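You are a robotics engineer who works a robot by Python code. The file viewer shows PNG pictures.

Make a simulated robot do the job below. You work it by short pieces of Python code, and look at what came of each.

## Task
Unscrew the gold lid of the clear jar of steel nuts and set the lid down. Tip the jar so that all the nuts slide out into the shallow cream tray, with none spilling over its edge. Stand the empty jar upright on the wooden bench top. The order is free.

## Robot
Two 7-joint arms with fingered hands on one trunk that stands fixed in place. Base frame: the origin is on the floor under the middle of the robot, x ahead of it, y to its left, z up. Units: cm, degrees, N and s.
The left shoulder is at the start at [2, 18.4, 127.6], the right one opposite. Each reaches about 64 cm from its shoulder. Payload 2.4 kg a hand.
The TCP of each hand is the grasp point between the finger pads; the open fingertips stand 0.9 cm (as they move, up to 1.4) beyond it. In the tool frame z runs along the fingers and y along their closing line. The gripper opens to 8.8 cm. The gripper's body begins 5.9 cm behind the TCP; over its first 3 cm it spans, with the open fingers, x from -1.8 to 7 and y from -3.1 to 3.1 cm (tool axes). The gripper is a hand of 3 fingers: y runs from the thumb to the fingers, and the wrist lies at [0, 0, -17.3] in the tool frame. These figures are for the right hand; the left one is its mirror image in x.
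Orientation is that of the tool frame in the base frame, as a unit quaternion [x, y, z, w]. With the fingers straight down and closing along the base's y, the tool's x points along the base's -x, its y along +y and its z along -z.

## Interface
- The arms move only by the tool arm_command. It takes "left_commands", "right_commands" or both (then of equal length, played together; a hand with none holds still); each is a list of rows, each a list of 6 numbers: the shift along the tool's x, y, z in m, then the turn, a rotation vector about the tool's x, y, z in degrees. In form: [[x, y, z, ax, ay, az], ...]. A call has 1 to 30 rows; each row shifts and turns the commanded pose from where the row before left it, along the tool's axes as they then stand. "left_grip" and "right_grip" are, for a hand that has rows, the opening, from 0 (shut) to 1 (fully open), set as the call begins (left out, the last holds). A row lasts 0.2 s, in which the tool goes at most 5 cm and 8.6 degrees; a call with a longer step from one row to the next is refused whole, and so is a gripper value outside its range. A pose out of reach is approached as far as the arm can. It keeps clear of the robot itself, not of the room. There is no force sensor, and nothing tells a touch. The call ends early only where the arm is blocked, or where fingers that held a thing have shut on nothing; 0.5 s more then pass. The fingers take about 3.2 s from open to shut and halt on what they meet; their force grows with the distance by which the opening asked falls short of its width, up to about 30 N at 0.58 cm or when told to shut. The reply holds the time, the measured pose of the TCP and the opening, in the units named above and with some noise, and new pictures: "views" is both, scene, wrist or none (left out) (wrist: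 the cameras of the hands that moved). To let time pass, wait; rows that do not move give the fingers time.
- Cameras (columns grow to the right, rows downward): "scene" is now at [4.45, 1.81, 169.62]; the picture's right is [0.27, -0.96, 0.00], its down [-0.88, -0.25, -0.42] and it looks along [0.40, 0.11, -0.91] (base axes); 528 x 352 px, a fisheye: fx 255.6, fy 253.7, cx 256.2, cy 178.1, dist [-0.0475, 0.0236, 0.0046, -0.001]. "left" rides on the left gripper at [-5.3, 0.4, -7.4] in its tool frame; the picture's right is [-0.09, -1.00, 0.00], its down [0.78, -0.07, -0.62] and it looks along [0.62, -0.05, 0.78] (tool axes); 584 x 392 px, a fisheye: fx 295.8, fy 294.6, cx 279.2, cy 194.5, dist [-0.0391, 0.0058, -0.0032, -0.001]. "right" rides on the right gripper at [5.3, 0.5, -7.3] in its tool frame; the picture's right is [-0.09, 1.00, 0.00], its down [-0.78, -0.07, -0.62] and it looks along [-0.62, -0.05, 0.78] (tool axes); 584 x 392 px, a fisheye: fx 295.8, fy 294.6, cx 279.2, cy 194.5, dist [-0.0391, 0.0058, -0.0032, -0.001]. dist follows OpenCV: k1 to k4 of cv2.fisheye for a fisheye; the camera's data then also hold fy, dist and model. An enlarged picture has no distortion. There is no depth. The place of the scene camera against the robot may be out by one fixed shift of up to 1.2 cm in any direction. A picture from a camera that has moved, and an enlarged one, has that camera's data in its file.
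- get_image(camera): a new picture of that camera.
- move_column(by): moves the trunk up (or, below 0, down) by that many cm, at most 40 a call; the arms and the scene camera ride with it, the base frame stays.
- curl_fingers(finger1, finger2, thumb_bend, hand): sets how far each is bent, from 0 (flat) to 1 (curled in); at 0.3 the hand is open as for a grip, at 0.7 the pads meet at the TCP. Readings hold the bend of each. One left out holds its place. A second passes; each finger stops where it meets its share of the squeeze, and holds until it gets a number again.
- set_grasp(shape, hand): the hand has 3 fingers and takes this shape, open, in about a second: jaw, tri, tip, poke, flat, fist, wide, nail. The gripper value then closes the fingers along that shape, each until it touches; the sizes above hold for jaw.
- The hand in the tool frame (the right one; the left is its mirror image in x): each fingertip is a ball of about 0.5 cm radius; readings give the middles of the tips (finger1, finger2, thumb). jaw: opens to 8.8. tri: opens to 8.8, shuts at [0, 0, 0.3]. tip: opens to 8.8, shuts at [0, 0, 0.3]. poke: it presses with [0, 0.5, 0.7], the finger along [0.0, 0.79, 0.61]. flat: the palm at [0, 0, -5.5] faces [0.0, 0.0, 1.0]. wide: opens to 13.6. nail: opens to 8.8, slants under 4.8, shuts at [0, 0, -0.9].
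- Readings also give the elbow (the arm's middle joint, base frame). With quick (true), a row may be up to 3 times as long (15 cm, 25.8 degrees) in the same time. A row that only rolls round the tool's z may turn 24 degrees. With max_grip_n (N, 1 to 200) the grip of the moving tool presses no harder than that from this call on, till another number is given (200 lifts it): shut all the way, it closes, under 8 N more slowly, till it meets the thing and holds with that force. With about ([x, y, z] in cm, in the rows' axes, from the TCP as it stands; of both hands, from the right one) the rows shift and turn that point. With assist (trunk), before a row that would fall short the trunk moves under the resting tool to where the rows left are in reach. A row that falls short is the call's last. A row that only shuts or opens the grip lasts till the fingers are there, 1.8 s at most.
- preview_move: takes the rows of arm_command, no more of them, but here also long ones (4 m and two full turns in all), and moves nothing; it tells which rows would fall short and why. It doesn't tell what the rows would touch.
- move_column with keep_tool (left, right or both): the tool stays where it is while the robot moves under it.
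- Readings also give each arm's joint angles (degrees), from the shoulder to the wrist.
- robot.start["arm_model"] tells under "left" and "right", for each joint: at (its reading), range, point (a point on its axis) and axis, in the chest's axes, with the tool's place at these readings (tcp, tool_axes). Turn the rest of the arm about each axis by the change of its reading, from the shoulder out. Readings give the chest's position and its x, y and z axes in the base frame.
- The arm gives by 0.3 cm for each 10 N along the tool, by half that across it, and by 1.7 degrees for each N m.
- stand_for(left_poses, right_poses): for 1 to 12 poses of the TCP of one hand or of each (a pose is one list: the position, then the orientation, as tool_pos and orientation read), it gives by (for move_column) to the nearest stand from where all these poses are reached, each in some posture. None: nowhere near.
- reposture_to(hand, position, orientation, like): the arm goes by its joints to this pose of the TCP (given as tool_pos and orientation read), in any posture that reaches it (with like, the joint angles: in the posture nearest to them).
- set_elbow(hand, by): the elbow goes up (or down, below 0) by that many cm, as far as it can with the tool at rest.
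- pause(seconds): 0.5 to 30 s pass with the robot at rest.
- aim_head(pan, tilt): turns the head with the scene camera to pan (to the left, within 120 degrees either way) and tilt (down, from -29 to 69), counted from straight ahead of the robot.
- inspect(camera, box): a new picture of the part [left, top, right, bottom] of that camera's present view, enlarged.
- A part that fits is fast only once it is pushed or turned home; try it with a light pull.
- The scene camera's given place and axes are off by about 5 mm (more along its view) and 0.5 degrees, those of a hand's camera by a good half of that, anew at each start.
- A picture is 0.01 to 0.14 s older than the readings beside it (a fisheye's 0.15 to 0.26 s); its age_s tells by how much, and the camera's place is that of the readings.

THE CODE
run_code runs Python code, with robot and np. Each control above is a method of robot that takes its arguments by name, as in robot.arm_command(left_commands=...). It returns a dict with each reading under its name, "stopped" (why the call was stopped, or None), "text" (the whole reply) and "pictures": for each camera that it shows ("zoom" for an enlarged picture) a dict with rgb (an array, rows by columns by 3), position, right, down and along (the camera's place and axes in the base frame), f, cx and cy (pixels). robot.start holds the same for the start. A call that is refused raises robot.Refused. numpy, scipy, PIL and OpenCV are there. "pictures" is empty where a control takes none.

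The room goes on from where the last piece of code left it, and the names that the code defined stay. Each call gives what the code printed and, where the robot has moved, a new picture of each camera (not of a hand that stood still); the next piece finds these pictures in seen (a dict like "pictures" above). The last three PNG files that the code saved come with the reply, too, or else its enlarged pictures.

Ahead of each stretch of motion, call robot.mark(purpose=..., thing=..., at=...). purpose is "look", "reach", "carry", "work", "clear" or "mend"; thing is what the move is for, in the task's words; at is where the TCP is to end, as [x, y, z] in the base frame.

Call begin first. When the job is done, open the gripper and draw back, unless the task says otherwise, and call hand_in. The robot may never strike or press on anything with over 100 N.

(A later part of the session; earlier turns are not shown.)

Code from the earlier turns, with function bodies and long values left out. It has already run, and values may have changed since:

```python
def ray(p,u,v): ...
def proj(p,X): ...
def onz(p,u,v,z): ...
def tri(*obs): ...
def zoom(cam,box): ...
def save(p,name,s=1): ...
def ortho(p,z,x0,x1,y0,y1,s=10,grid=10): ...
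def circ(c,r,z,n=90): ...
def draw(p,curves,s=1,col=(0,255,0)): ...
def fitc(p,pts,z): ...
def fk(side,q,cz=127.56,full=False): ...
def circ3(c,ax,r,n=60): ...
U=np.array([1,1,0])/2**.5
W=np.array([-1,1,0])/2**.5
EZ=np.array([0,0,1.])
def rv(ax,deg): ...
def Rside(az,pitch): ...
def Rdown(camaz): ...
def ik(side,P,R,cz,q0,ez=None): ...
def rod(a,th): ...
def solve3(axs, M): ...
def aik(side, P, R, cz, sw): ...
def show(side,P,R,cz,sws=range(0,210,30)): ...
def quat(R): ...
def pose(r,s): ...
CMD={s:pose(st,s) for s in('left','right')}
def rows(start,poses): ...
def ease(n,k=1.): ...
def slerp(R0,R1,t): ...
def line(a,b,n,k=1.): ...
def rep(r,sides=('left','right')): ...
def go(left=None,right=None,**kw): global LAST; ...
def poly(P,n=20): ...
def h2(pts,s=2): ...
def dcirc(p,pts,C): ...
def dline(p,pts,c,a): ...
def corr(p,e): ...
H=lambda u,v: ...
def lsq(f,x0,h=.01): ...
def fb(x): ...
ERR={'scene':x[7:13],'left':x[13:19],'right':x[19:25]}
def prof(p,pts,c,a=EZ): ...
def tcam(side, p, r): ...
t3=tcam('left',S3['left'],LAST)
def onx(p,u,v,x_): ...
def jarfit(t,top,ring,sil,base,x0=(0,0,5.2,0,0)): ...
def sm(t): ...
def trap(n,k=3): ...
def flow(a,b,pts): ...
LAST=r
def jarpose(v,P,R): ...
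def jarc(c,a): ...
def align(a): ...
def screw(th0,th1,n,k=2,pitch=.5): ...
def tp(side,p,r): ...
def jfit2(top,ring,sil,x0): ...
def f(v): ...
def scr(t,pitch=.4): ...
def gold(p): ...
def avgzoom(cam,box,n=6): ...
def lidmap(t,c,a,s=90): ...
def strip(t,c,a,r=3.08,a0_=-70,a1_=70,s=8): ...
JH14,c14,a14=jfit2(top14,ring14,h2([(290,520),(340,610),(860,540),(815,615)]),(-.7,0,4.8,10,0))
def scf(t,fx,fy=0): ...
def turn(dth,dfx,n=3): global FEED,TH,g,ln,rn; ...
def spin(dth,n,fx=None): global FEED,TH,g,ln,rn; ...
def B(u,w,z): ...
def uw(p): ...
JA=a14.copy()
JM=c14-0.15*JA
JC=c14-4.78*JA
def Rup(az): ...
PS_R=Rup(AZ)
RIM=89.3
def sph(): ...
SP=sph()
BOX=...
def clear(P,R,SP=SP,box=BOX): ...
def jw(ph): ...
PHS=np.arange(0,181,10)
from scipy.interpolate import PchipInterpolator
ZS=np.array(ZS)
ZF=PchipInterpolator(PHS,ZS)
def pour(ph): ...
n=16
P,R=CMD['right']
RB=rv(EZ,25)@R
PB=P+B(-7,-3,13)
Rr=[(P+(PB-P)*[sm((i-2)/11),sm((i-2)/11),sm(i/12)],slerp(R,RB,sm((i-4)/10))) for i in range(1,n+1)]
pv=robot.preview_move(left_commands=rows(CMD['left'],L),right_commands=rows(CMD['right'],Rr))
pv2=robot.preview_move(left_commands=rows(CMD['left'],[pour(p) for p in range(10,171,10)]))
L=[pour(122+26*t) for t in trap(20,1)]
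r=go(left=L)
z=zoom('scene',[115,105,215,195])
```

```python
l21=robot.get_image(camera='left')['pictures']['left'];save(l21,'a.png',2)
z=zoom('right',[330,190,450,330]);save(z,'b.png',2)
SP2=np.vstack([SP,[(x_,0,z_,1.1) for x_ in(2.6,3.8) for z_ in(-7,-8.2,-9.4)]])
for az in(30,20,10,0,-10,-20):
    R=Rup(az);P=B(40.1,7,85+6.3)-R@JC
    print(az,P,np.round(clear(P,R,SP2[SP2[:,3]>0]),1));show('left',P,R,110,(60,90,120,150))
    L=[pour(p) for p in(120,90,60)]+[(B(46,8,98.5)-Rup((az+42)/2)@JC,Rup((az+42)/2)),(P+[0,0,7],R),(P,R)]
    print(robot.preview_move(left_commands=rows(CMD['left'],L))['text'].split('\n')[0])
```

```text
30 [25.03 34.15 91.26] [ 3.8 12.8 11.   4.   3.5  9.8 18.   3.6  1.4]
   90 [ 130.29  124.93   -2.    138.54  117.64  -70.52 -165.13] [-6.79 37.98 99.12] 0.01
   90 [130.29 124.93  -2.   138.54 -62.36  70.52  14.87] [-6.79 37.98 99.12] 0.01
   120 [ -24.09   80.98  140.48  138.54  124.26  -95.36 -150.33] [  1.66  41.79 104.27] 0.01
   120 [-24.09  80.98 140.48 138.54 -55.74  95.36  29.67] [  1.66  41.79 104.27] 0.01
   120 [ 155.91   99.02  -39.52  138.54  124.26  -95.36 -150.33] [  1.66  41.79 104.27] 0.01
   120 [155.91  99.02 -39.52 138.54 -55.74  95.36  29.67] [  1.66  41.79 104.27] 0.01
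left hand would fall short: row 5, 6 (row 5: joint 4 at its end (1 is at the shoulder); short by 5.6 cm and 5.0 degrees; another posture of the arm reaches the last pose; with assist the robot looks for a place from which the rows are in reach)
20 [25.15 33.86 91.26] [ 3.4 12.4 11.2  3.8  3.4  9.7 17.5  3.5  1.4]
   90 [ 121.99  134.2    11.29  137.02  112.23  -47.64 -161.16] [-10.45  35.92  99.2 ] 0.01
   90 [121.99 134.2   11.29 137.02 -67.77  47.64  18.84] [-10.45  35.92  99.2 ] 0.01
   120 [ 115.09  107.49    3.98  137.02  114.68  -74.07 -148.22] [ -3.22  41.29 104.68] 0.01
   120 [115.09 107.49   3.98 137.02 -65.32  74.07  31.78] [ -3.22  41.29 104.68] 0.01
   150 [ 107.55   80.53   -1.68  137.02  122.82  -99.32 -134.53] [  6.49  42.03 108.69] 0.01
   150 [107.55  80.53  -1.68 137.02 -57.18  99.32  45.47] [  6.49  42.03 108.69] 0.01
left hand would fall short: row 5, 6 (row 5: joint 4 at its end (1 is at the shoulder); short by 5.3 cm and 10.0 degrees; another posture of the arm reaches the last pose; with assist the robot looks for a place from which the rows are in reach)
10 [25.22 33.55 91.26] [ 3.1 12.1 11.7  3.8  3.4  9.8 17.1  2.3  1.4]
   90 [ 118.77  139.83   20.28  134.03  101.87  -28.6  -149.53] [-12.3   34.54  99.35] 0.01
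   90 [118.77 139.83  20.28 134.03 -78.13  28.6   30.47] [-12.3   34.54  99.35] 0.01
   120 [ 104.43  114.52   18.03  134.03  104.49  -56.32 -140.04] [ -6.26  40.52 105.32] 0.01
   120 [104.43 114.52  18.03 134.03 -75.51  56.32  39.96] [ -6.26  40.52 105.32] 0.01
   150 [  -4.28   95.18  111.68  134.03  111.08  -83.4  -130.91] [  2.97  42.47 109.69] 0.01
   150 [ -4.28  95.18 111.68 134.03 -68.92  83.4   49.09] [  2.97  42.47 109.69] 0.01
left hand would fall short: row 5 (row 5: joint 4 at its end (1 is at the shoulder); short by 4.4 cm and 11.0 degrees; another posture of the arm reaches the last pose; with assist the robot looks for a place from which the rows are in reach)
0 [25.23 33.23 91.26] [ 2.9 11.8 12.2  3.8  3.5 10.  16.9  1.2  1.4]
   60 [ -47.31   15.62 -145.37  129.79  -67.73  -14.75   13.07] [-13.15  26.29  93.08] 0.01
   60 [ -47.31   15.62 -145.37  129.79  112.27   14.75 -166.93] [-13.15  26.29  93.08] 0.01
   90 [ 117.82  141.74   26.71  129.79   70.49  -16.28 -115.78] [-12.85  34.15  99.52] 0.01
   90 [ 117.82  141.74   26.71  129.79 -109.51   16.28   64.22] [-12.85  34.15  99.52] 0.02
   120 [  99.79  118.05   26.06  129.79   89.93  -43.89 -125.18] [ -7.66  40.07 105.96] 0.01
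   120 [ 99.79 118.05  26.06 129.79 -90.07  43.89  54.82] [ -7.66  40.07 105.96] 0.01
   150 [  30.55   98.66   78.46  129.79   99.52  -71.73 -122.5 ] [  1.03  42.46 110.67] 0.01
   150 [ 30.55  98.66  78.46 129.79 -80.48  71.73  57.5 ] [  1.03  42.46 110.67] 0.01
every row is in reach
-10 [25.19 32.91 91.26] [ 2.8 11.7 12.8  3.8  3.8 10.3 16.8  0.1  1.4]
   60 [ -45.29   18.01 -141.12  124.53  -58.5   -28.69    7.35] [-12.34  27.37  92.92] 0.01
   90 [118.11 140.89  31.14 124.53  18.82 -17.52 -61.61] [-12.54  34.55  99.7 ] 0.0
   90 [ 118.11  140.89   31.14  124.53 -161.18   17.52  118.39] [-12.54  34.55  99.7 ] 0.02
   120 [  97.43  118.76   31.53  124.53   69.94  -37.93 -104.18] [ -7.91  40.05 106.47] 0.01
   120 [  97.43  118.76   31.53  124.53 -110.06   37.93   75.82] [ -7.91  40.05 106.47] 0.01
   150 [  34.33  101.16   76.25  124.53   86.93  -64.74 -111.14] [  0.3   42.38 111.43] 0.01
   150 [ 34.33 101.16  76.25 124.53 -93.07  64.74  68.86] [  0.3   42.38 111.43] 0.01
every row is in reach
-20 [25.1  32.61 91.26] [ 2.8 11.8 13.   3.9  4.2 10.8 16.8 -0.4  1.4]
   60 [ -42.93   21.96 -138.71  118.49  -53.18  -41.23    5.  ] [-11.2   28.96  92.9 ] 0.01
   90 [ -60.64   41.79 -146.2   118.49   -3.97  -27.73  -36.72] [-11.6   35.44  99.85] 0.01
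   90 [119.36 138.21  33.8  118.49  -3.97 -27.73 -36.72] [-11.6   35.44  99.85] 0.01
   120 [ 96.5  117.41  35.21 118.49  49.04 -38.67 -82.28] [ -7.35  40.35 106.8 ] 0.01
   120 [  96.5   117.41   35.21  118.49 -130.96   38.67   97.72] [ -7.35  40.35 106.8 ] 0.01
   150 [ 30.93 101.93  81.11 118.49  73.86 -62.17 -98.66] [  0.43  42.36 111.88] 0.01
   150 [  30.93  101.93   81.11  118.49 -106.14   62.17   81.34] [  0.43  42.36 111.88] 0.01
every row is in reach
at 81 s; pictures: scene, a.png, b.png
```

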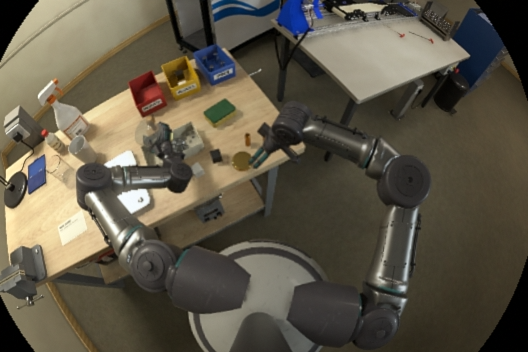

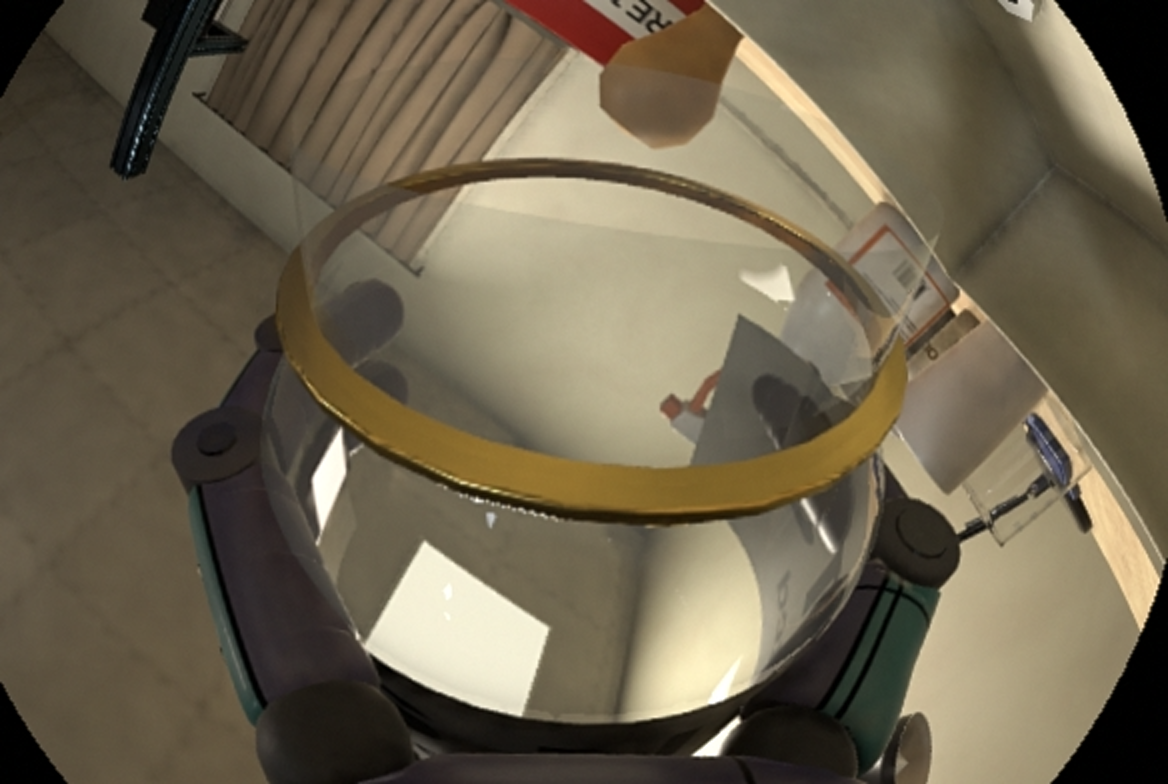

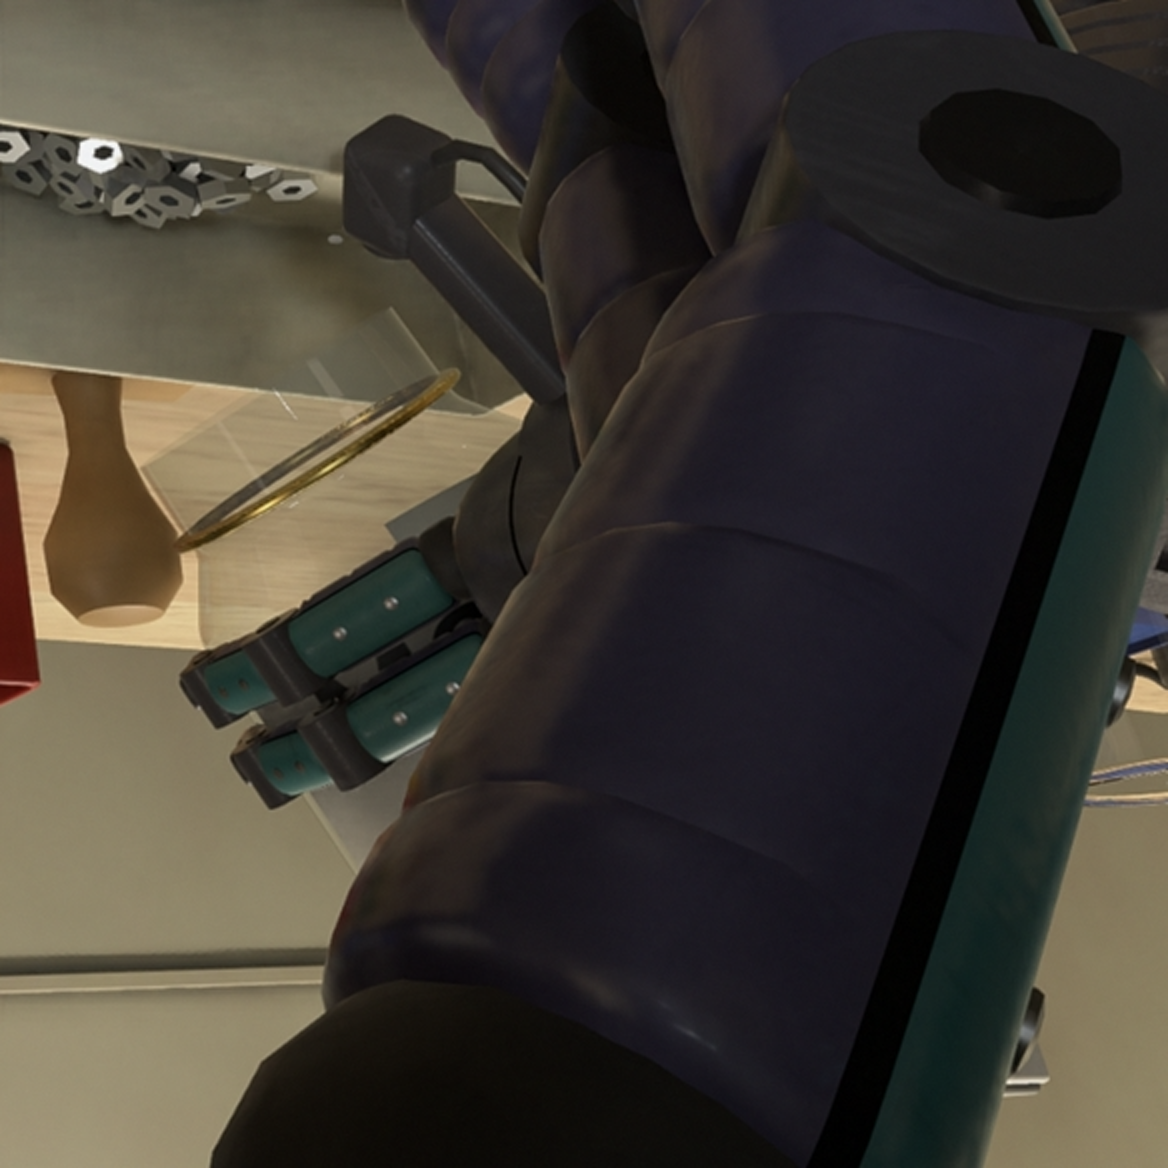

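```python
n=30;tt=np.r_[trap(22,2),np.ones(8)];L=[]
ZF2=PchipInterpolator([0,30,60,90,120,148],[97.8,98,97.3,96.2,95.7,float(ZF(148))])
for i in range(1,n+1):
    ph=148*(1-tt[i-1]);s_=sm((i-11)/16);R=rv(EZ,-41*sm((i-6)/20))@rv(U,ph)@PS_R
    c=B(52.15,jw(ph),0)*(1-s_)+B(40.2,6.9,0)*s_;c[2]=float(ZF2(ph))-(97.8-93.0)*sm((i-22)/8)
    L.append((c-R@JC,R))
rw=np.array(rows(CMD['left'],L));print(np.linalg.norm(rw[:,3:],axis=1).max())
cl=[round(min(clear(*p,SP2)),1) for p in L];print(cl)
pv=robot.preview_move(left_commands=rw.tolist());print(pv['text'])
Pe,Re=L[-1]
pv2=robot.preview_move(left_commands=rows(CMD['left'],L[1::2]+[(Pe-[0,0,2],Re),(Pe-[0,0,2]-4*Re[:,2],Re),(Pe-[0,0,0]-8*Re[:,2],Re)]));print(pv2['text'])
if 'every row is in reach' in pv and min(cl)>.7 and np.linalg.norm(rw[:,3:],axis=1).max()<8.6:
    robot.mark(purpose="carry",thing="empty jar",at=(Pe-[0,0,1.7]).tolist())
    r=go(left=L)
    l22=robot.get_image(camera='left')['pictures']['left'];save(draw(tcam('left',l22,LAST),jarc(c14,a14)[1:],2),'a.png')
    z=zoom('scene',[115,125,225,235]);save(z,'b.png',2)
    Z22=zoom('right',[400,130,540,270]);save(Z22,'c.png',2)
```

```text
8.064114889828826
[1.0, 1.3, 2.0, 2.7, 3.0, 2.8, 2.8, 2.9, 3.1, 3.1, 2.8, 2.4, 1.9, 1.6, 1.7, 1.9, 1.6, 1.6, 1.9, 2.2, 2.3, 2.5, 2.8, 3.1, 3.3, 3.5, 3.1, 2.3, 1.8, 1.6]
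every row is in reach
left fingertips at the last pose, as now bent (base frame): [[25.6, 36.3, 93.6], [25.5, 36.3, 92.0], [25.5, 29.6, 92.9]]
every row is in reach
left fingertips at the last pose, as now bent (base frame): [[17.6, 36.1, 93.8], [17.5, 36.1, 92.2], [17.5, 29.4, 93.1]]
t 87.1 stopped None chest [-0.02, 0.04, 110.12]
left [25.3, 33.23, 92.97] err [-0.08, -0.03, 0.01] [-0.22, 0.08, 0.09] w 5.15 tips [[-0.8, 3.12, 0.3], [0.81, 3.1, 0.25], [0.03, -3.54, 0.05]] q [113.7, 137.7, 28.9, 133.5, -92.5, 20.1, 50.2] el [-12.45, 35.37, 100.99]
right [34.36, 8.91, 99.16] err [-0.25, 0.04, 0.01] [-0.25, -0.14, -0.02] w 7.32 tips [[0.77, 4.32, 0.27], [-0.77, 4.19, 0.3], [0.0, -4.4, 0.35]] q [108.7, 4.0, 78.9, 83.9, -72.7, -62.7, -82.5] el [24.93, -17.36, 117.36]
at 87 s; pictures: scene, left, a.png, b.png, c.png
```

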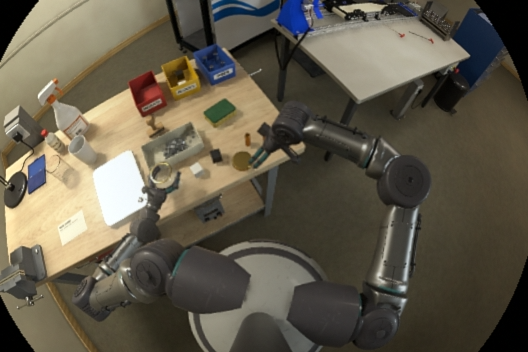

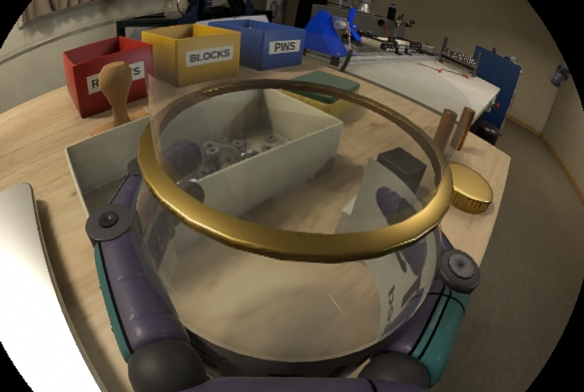

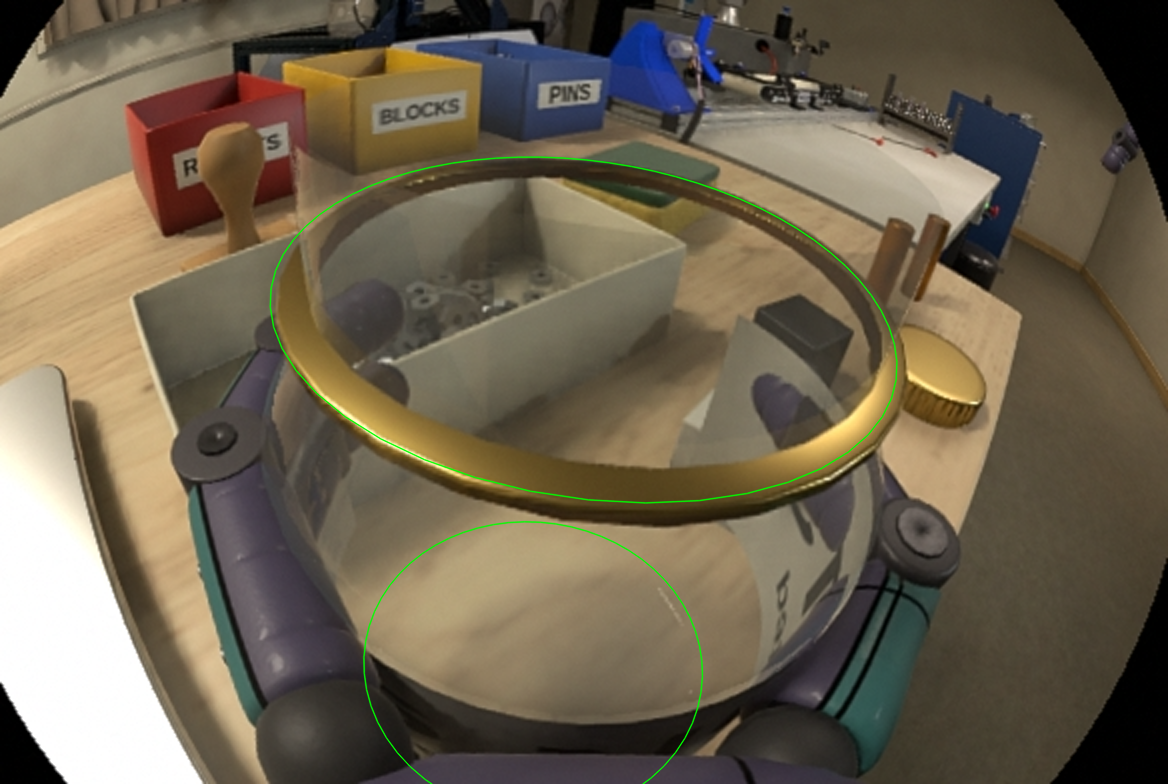

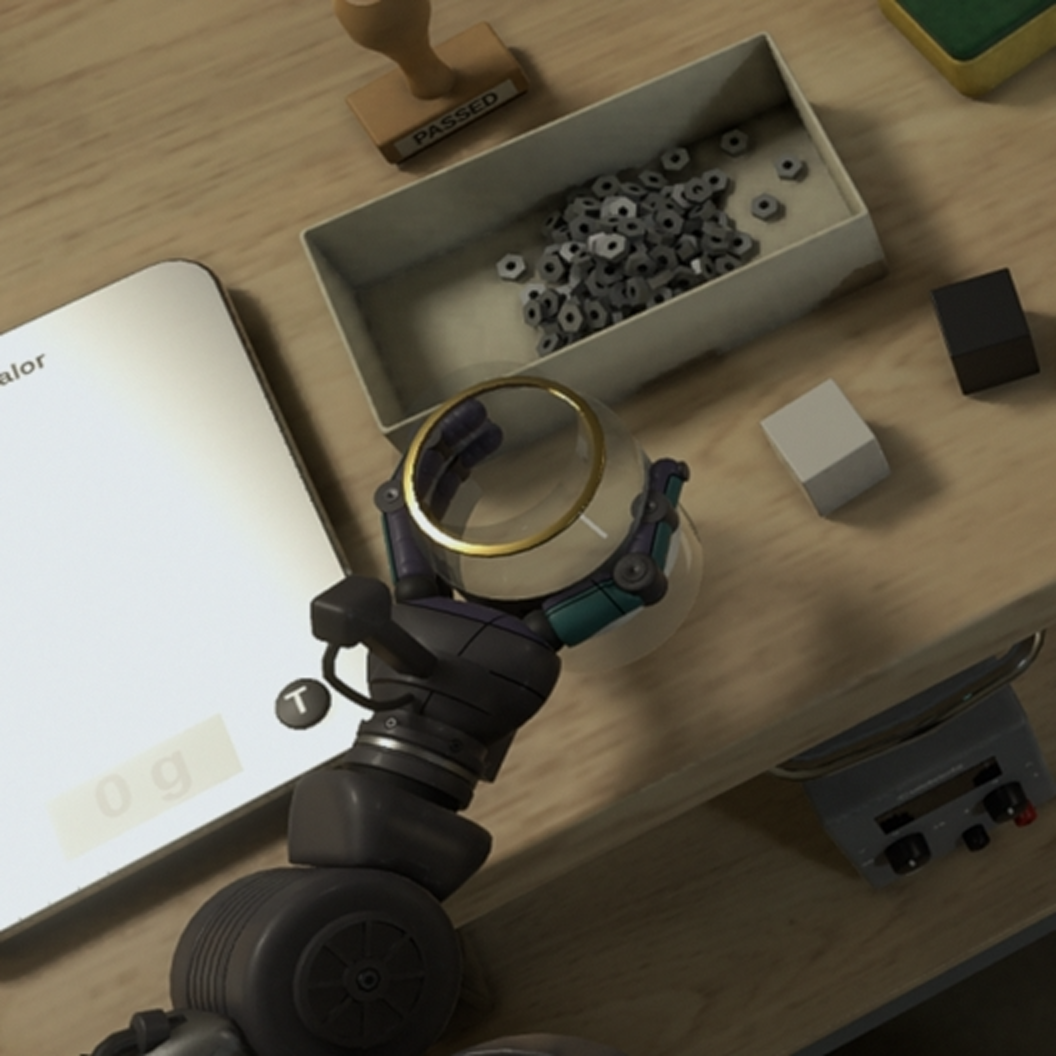

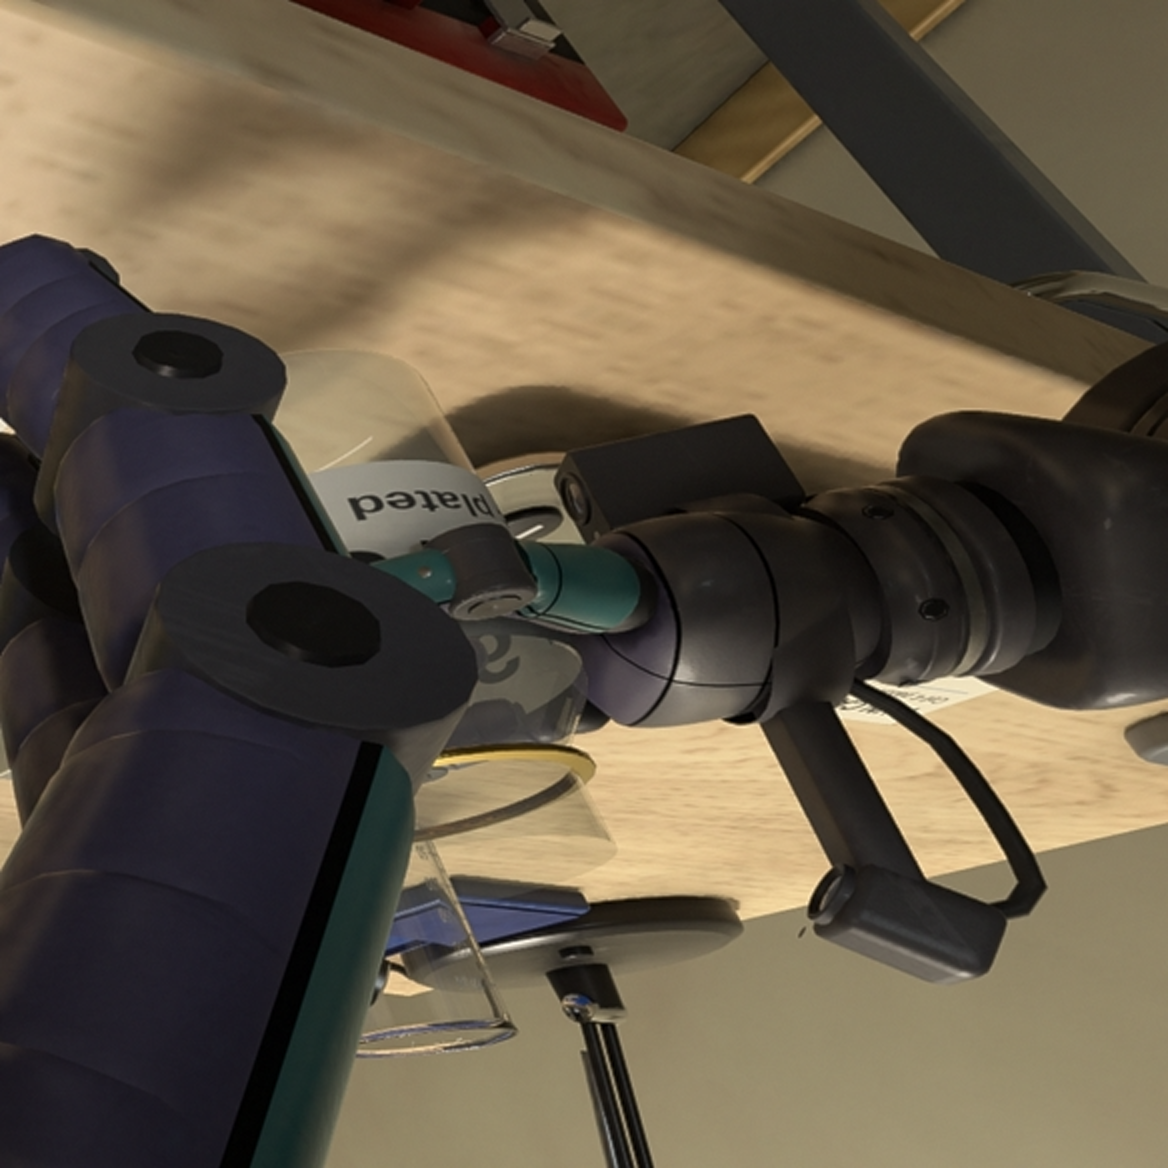

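```python
P,R=CMD['left'];T=P.copy();T[2]=91.0
r=go(left=line((P,R),(T,R),6))
l23=robot.get_image(camera='left')['pictures']['left'];print(flow(l22,l23,[(320,260),(200,228),(430,228),(370,160),(390,300),(270,82)]).round(1))
Z23=zoom('right',[400,130,540,270]);PL,RL=pose(LAST,'left');cb=PL+RL@JC
save(draw(corr(Z23,ERR['right']),[circ(cb,3.5,85.1)],2),'a.png')
fl=flow(Z22,Z23,[(438,256),(467,304)]);print(fl)
```

```text
t 88.5 stopped None chest [-0.13, -0.05, 110.08]
left [25.23, 33.13, 91.29] err [-0.15, -0.13, 0.29] [-0.22, -0.17, 0.41] w 5.15 tips [[-0.8, 3.12, 0.3], [0.81, 3.1, 0.25], [0.03, -3.54, 0.05]] q [113.0, 132.9, 23.8, 129.9, -95.9, 27.4, 53.3] el [-11.24, 36.62, 101.7]
right [34.33, 8.94, 99.19] err [-0.28, 0.07, 0.04] [-0.13, -0.07, 0.12] w 7.32 tips [[0.77, 4.32, 0.27], [-0.77, 4.19, 0.3], [0.0, -4.4, 0.35]] q [108.7, 4.0, 78.9, 83.9, -72.7, -62.7, -82.5] el [24.71, -17.65, 117.24]
[[-26.4  -5.8]
 [ -4.6  -6.6]
 [  0.2  -2.7]
 [  1.7 -14.4]
 [  0.9  -1.3]
 [  3.6  -1.3]]
[[-55.3  -29.3 ]
 [-29.2  -38.78]]
at 88 s; pictures: scene, left, a.png
```

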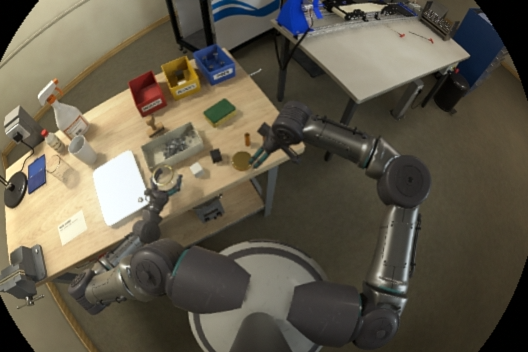

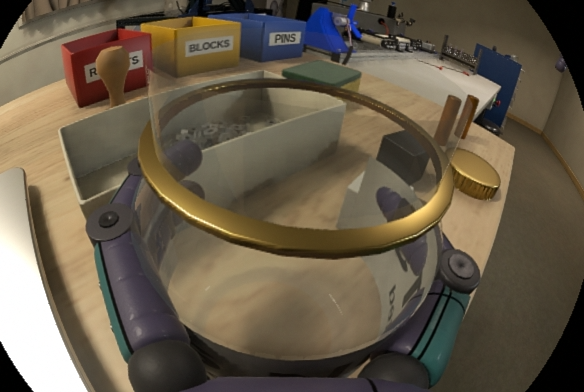

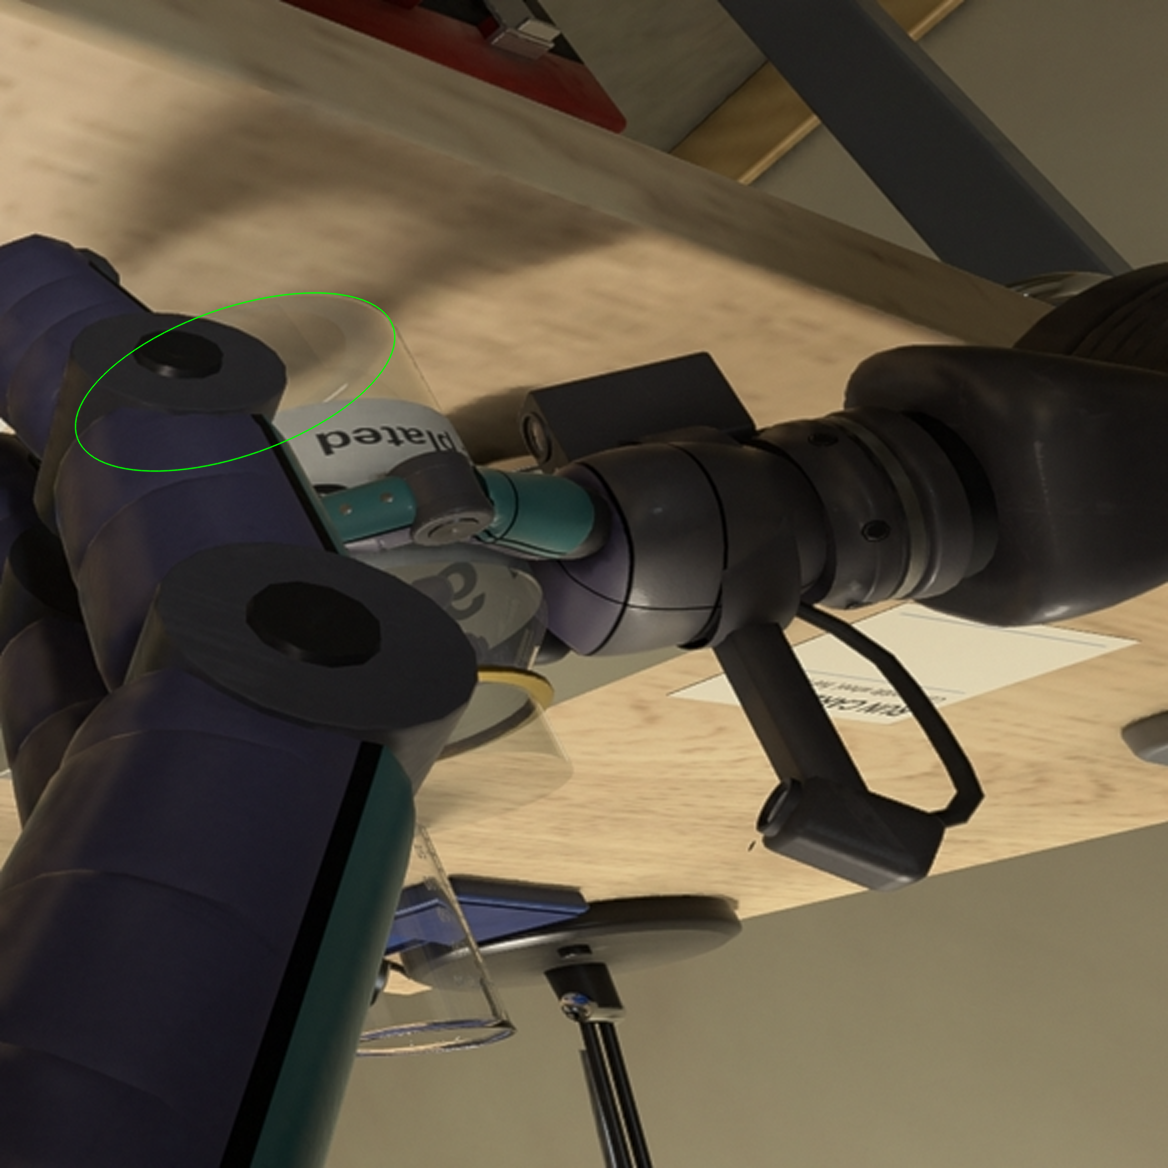

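```python
P,R=CMD['left'];T1=P+[0,0,.25]-.4*R[:,2];T2=P+[0,0,1.8]-9.5*R[:,2]
L2=line((T1,R),(T2,R),9)
pv=robot.preview_move(left_commands=rows(CMD['left'],[(T1,R)]+L2));print(pv['text'])
robot.mark(purpose="clear",thing="empty jar",at=T2.tolist())
r=go(left=line((P,R),(T1,R),7),left_grip=1.0)
if 'every row is in reach' in pv and r['left_gripper_width']>8.0:
    r=go(left=L2)
z=zoom('scene',[115,95,275,235]);save(z,'a.png',2)
z=zoom('right',[330,100,500,270]);save(z,'b.png',2)
```

```text
every row is in reach
left fingertips at the last pose, as now bent (base frame): [[16.0, 36.2, 93.7], [16.0, 36.1, 92.1], [15.9, 29.4, 93.0]]
t 91.6 stopped None chest [-0.04, -0.01, 110.11]
left [24.94, 33.33, 91.12] err [-0.04, 0.08, -0.14] [-0.22, -0.0, 0.08] w 8.74 tips [[-0.79, 4.86, 0.35], [0.82, 4.92, 0.3], [0.0, -4.79, 0.39]] q [111.8, 133.1, 24.1, 130.2, -96.9, 28.0, 54.4] el [-11.54, 36.71, 102.17]
right [34.42, 8.87, 99.09] err [-0.19, 0.0, -0.06] [-0.25, -0.14, -0.02] w 7.32 tips [[0.77, 4.32, 0.27], [-0.77, 4.19, 0.3], [0.0, -4.4, 0.35]] q [108.7, 4.0, 78.9, 83.8, -72.7, -62.8, -82.5] el [24.97, -17.4, 117.16]
t 93.8 stopped None chest [-0.04, -0.02, 110.16]
left [15.82, 33.09, 92.88] err [-0.06, -0.0, -0.14] [-0.14, 0.16, 0.01] w 8.75 tips [[-0.81, 4.89, 0.34], [0.74, 4.98, 0.36], [-0.04, -5.0, 0.29]] q [77.0, 134.0, 30.5, 135.3, -114.8, 52.5, 70.4] el [-13.77, 36.61, 111.22]
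right [34.42, 8.87, 99.09] err [-0.19, 0.0, -0.06] [-0.25, -0.14, -0.02] w 7.32 tips [[0.77, 4.32, 0.27], [-0.77, 4.19, 0.3], [0.0, -4.4, 0.35]] q [108.7, 4.0, 78.8, 83.9, -72.7, -62.7, -82.5] el [24.85, -17.55, 117.27]
at 94 s; pictures: scene, left, a.png, b.png
```

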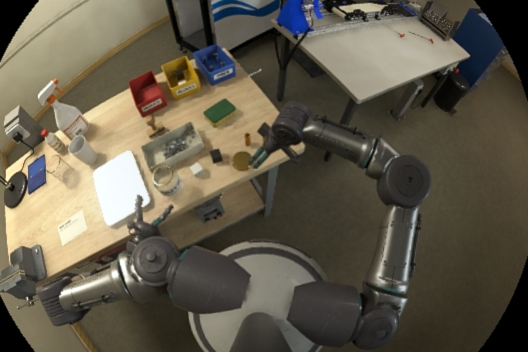

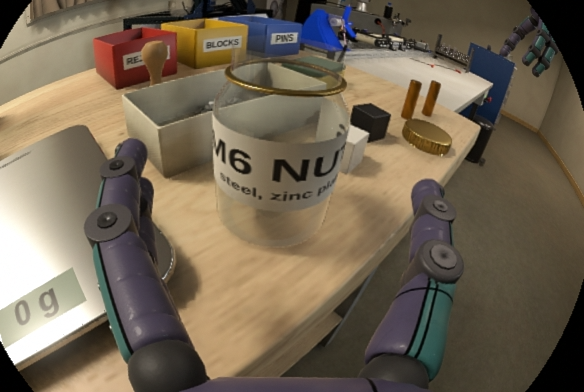

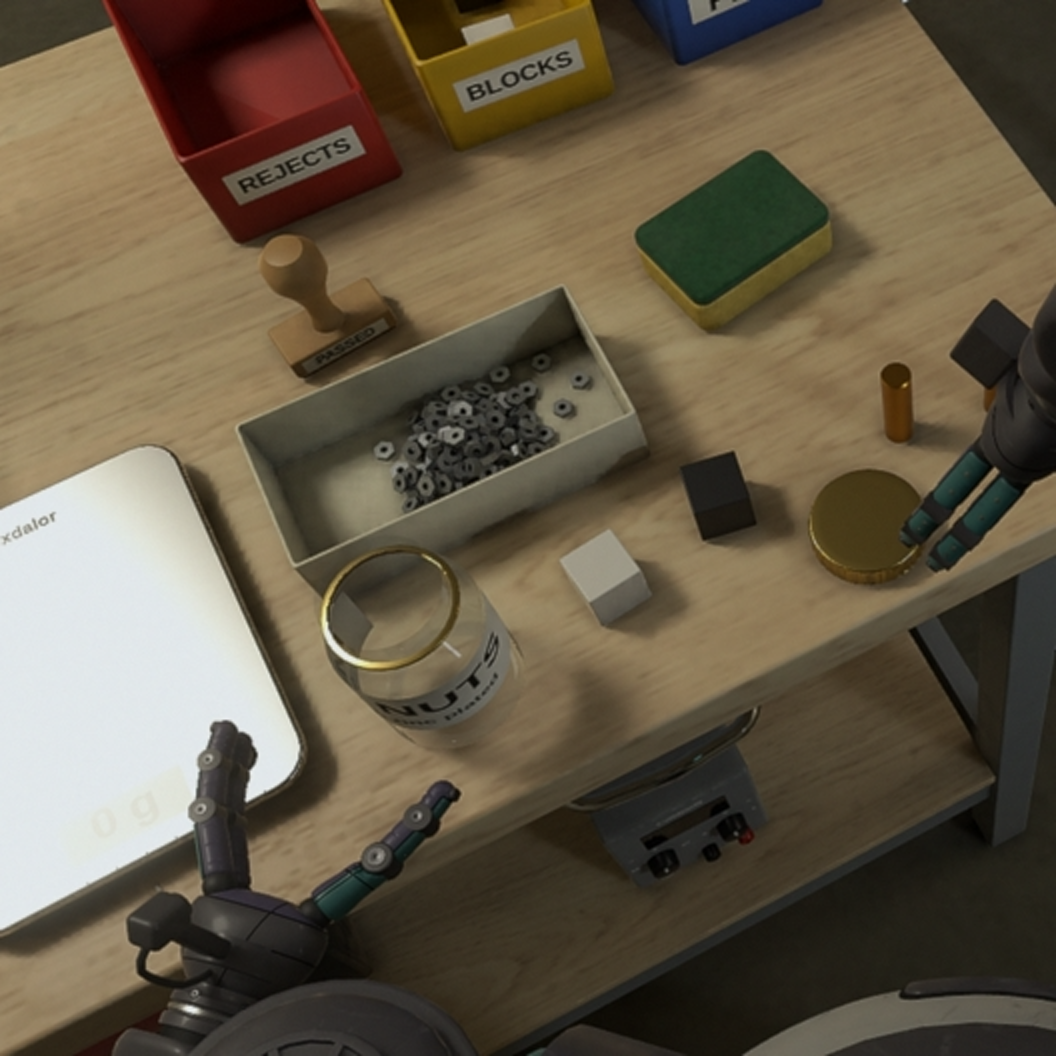

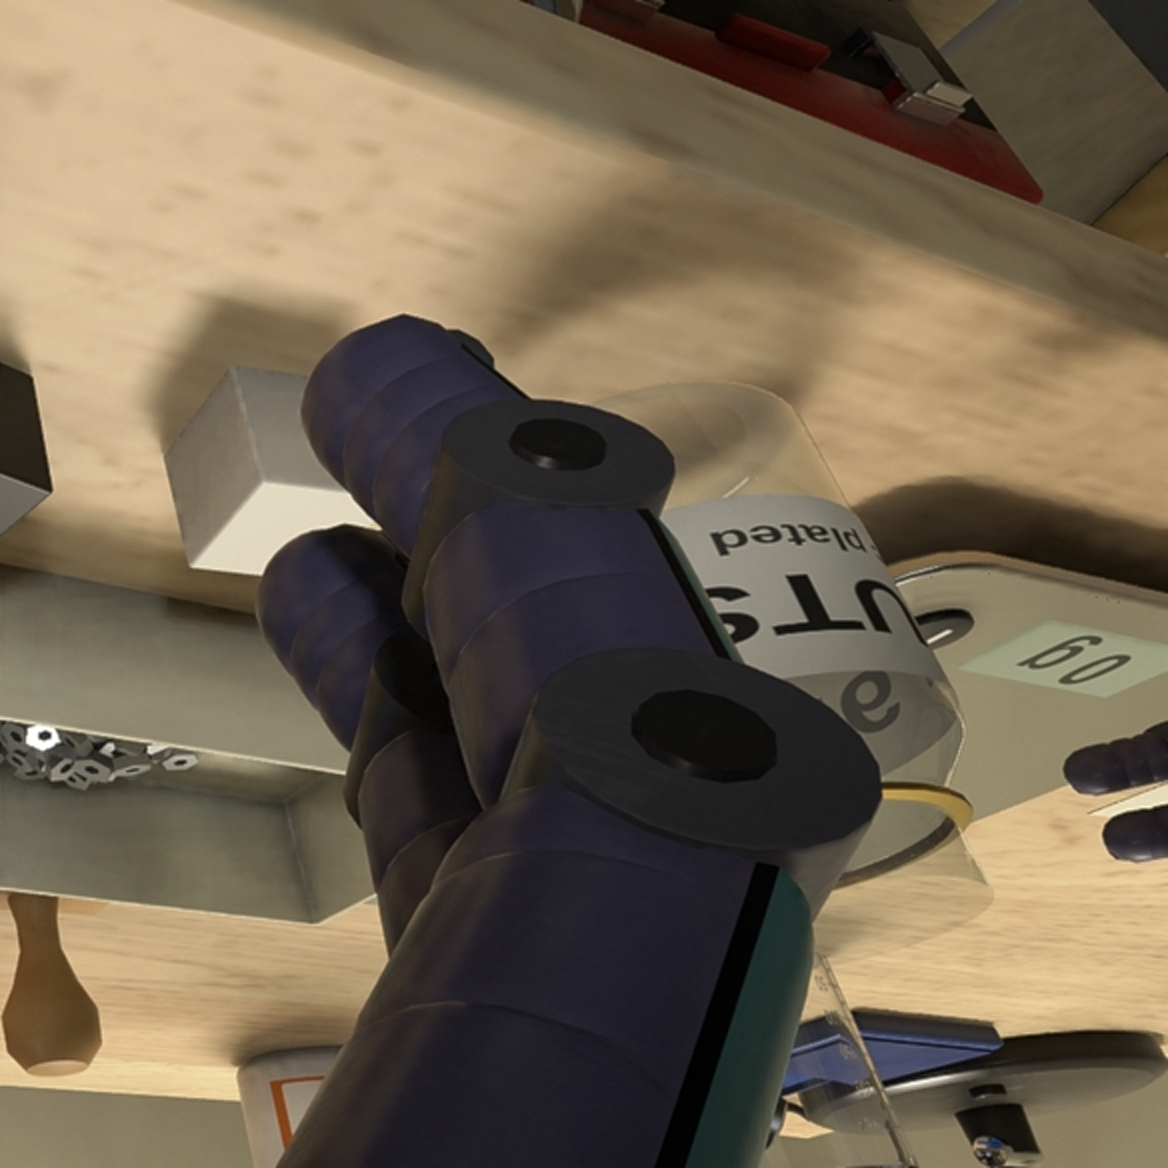

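```python
robot.mark(purpose="clear",thing="empty jar",at=(T2+[0,0,12]).tolist())
r=robot.move_column(by=12);print(r['stopped'],r['left_tool_pos'],r['right_tool_pos'])
z=zoom('scene',[120,95,280,235]);save(z,'a.png',2)
z=zoom('left',[110,80,450,330]);save(z,'b.png',2)
```

```text
None [15.82, 33.11, 104.82] [34.45, 8.99, 111.04]
at 96 s; pictures: scene, right, left, a.png, b.png
```

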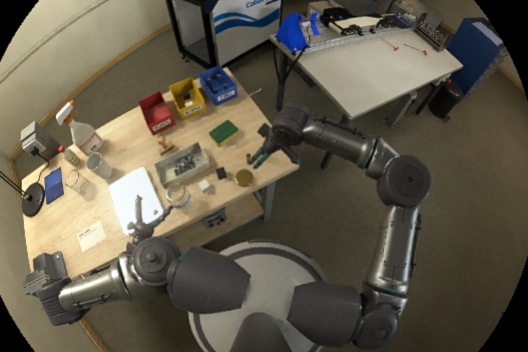

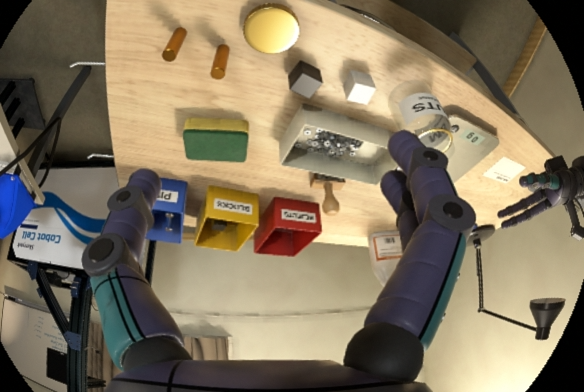

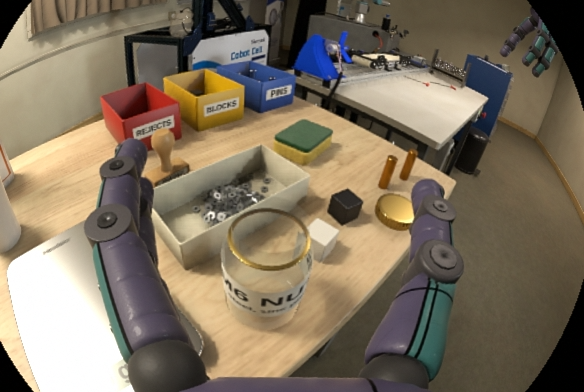

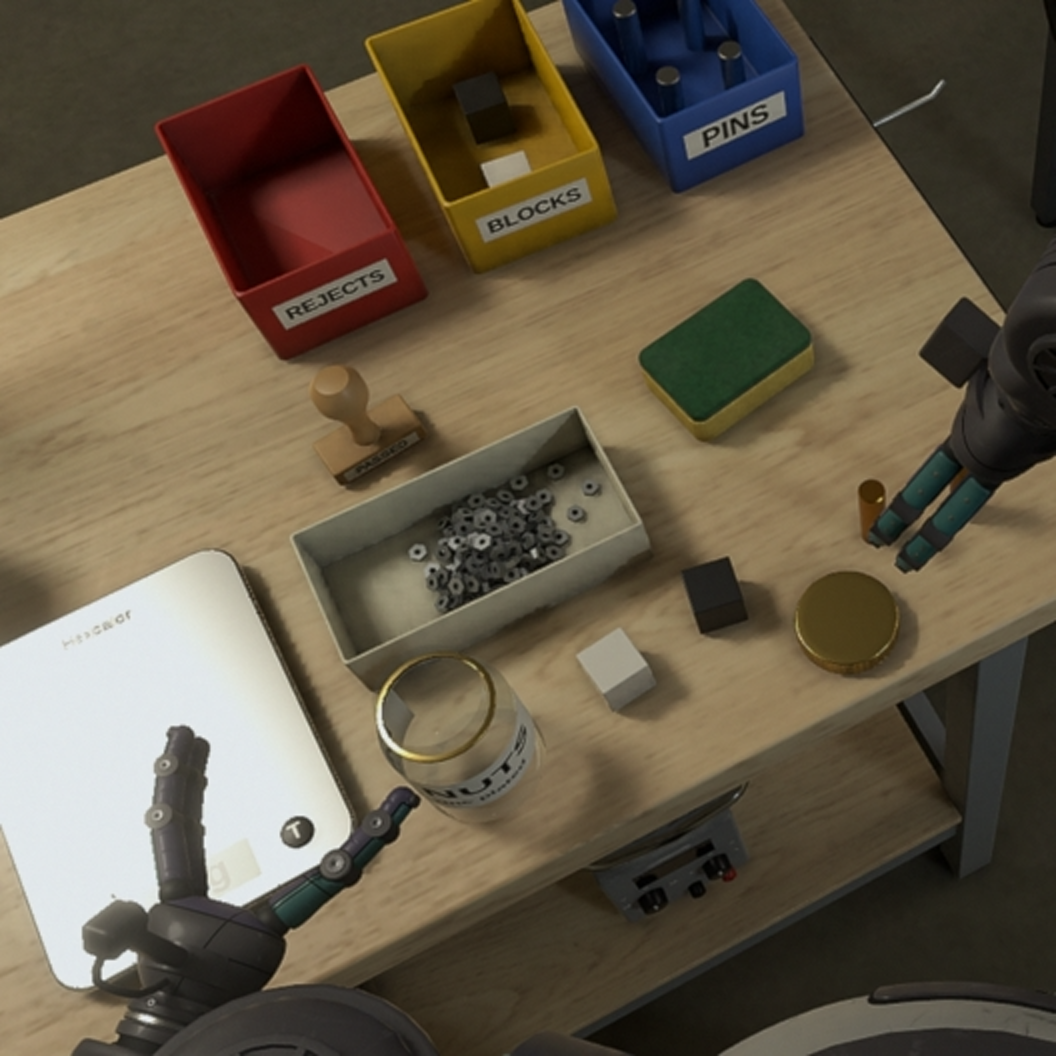

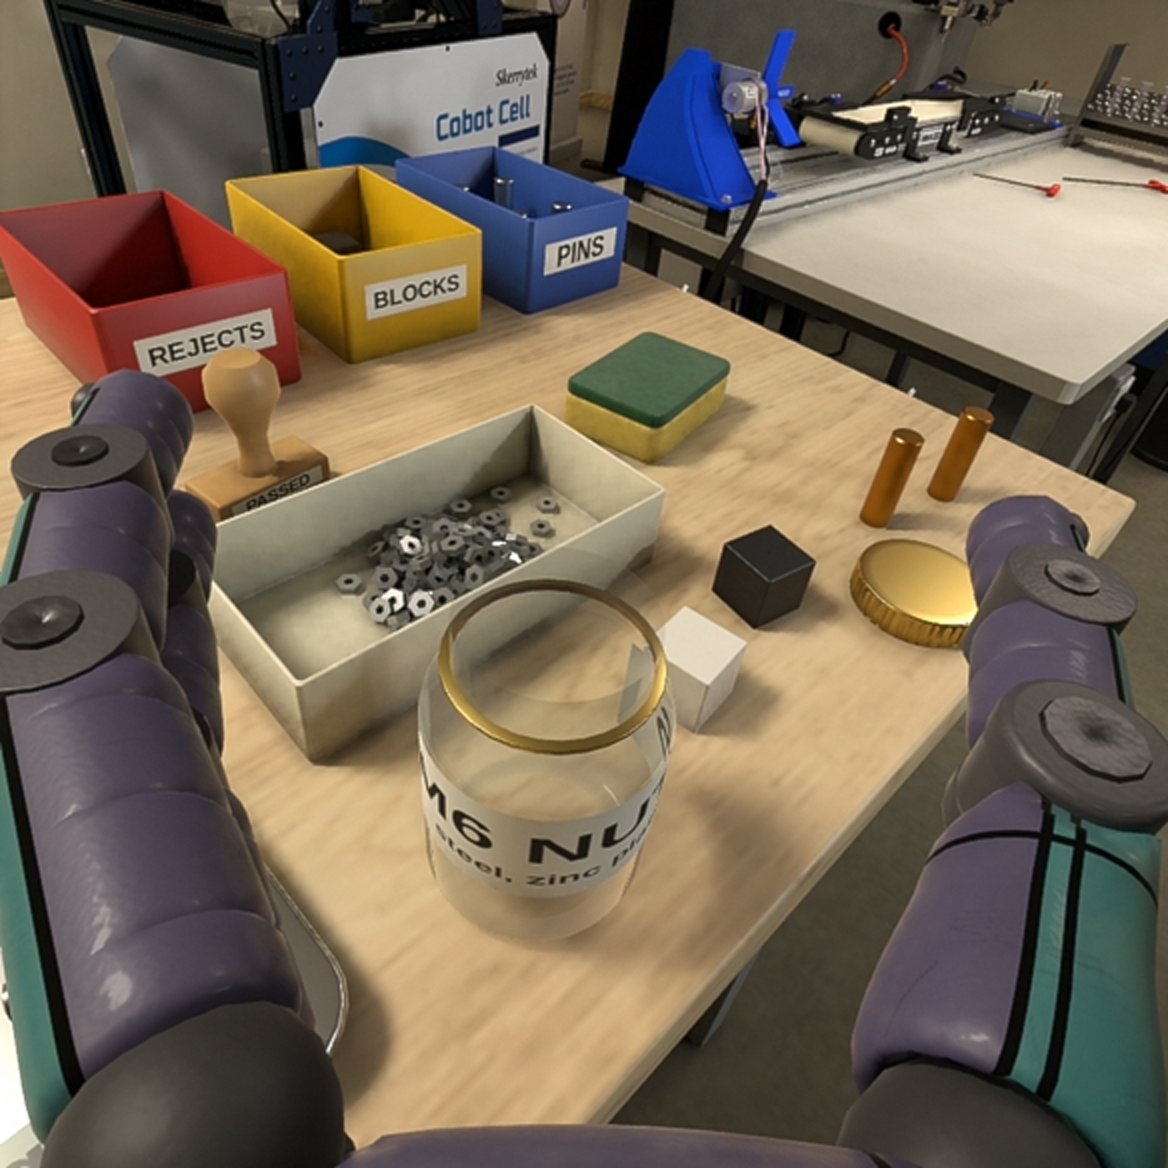

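Request:
hand_in()

```text
Handed in.
```

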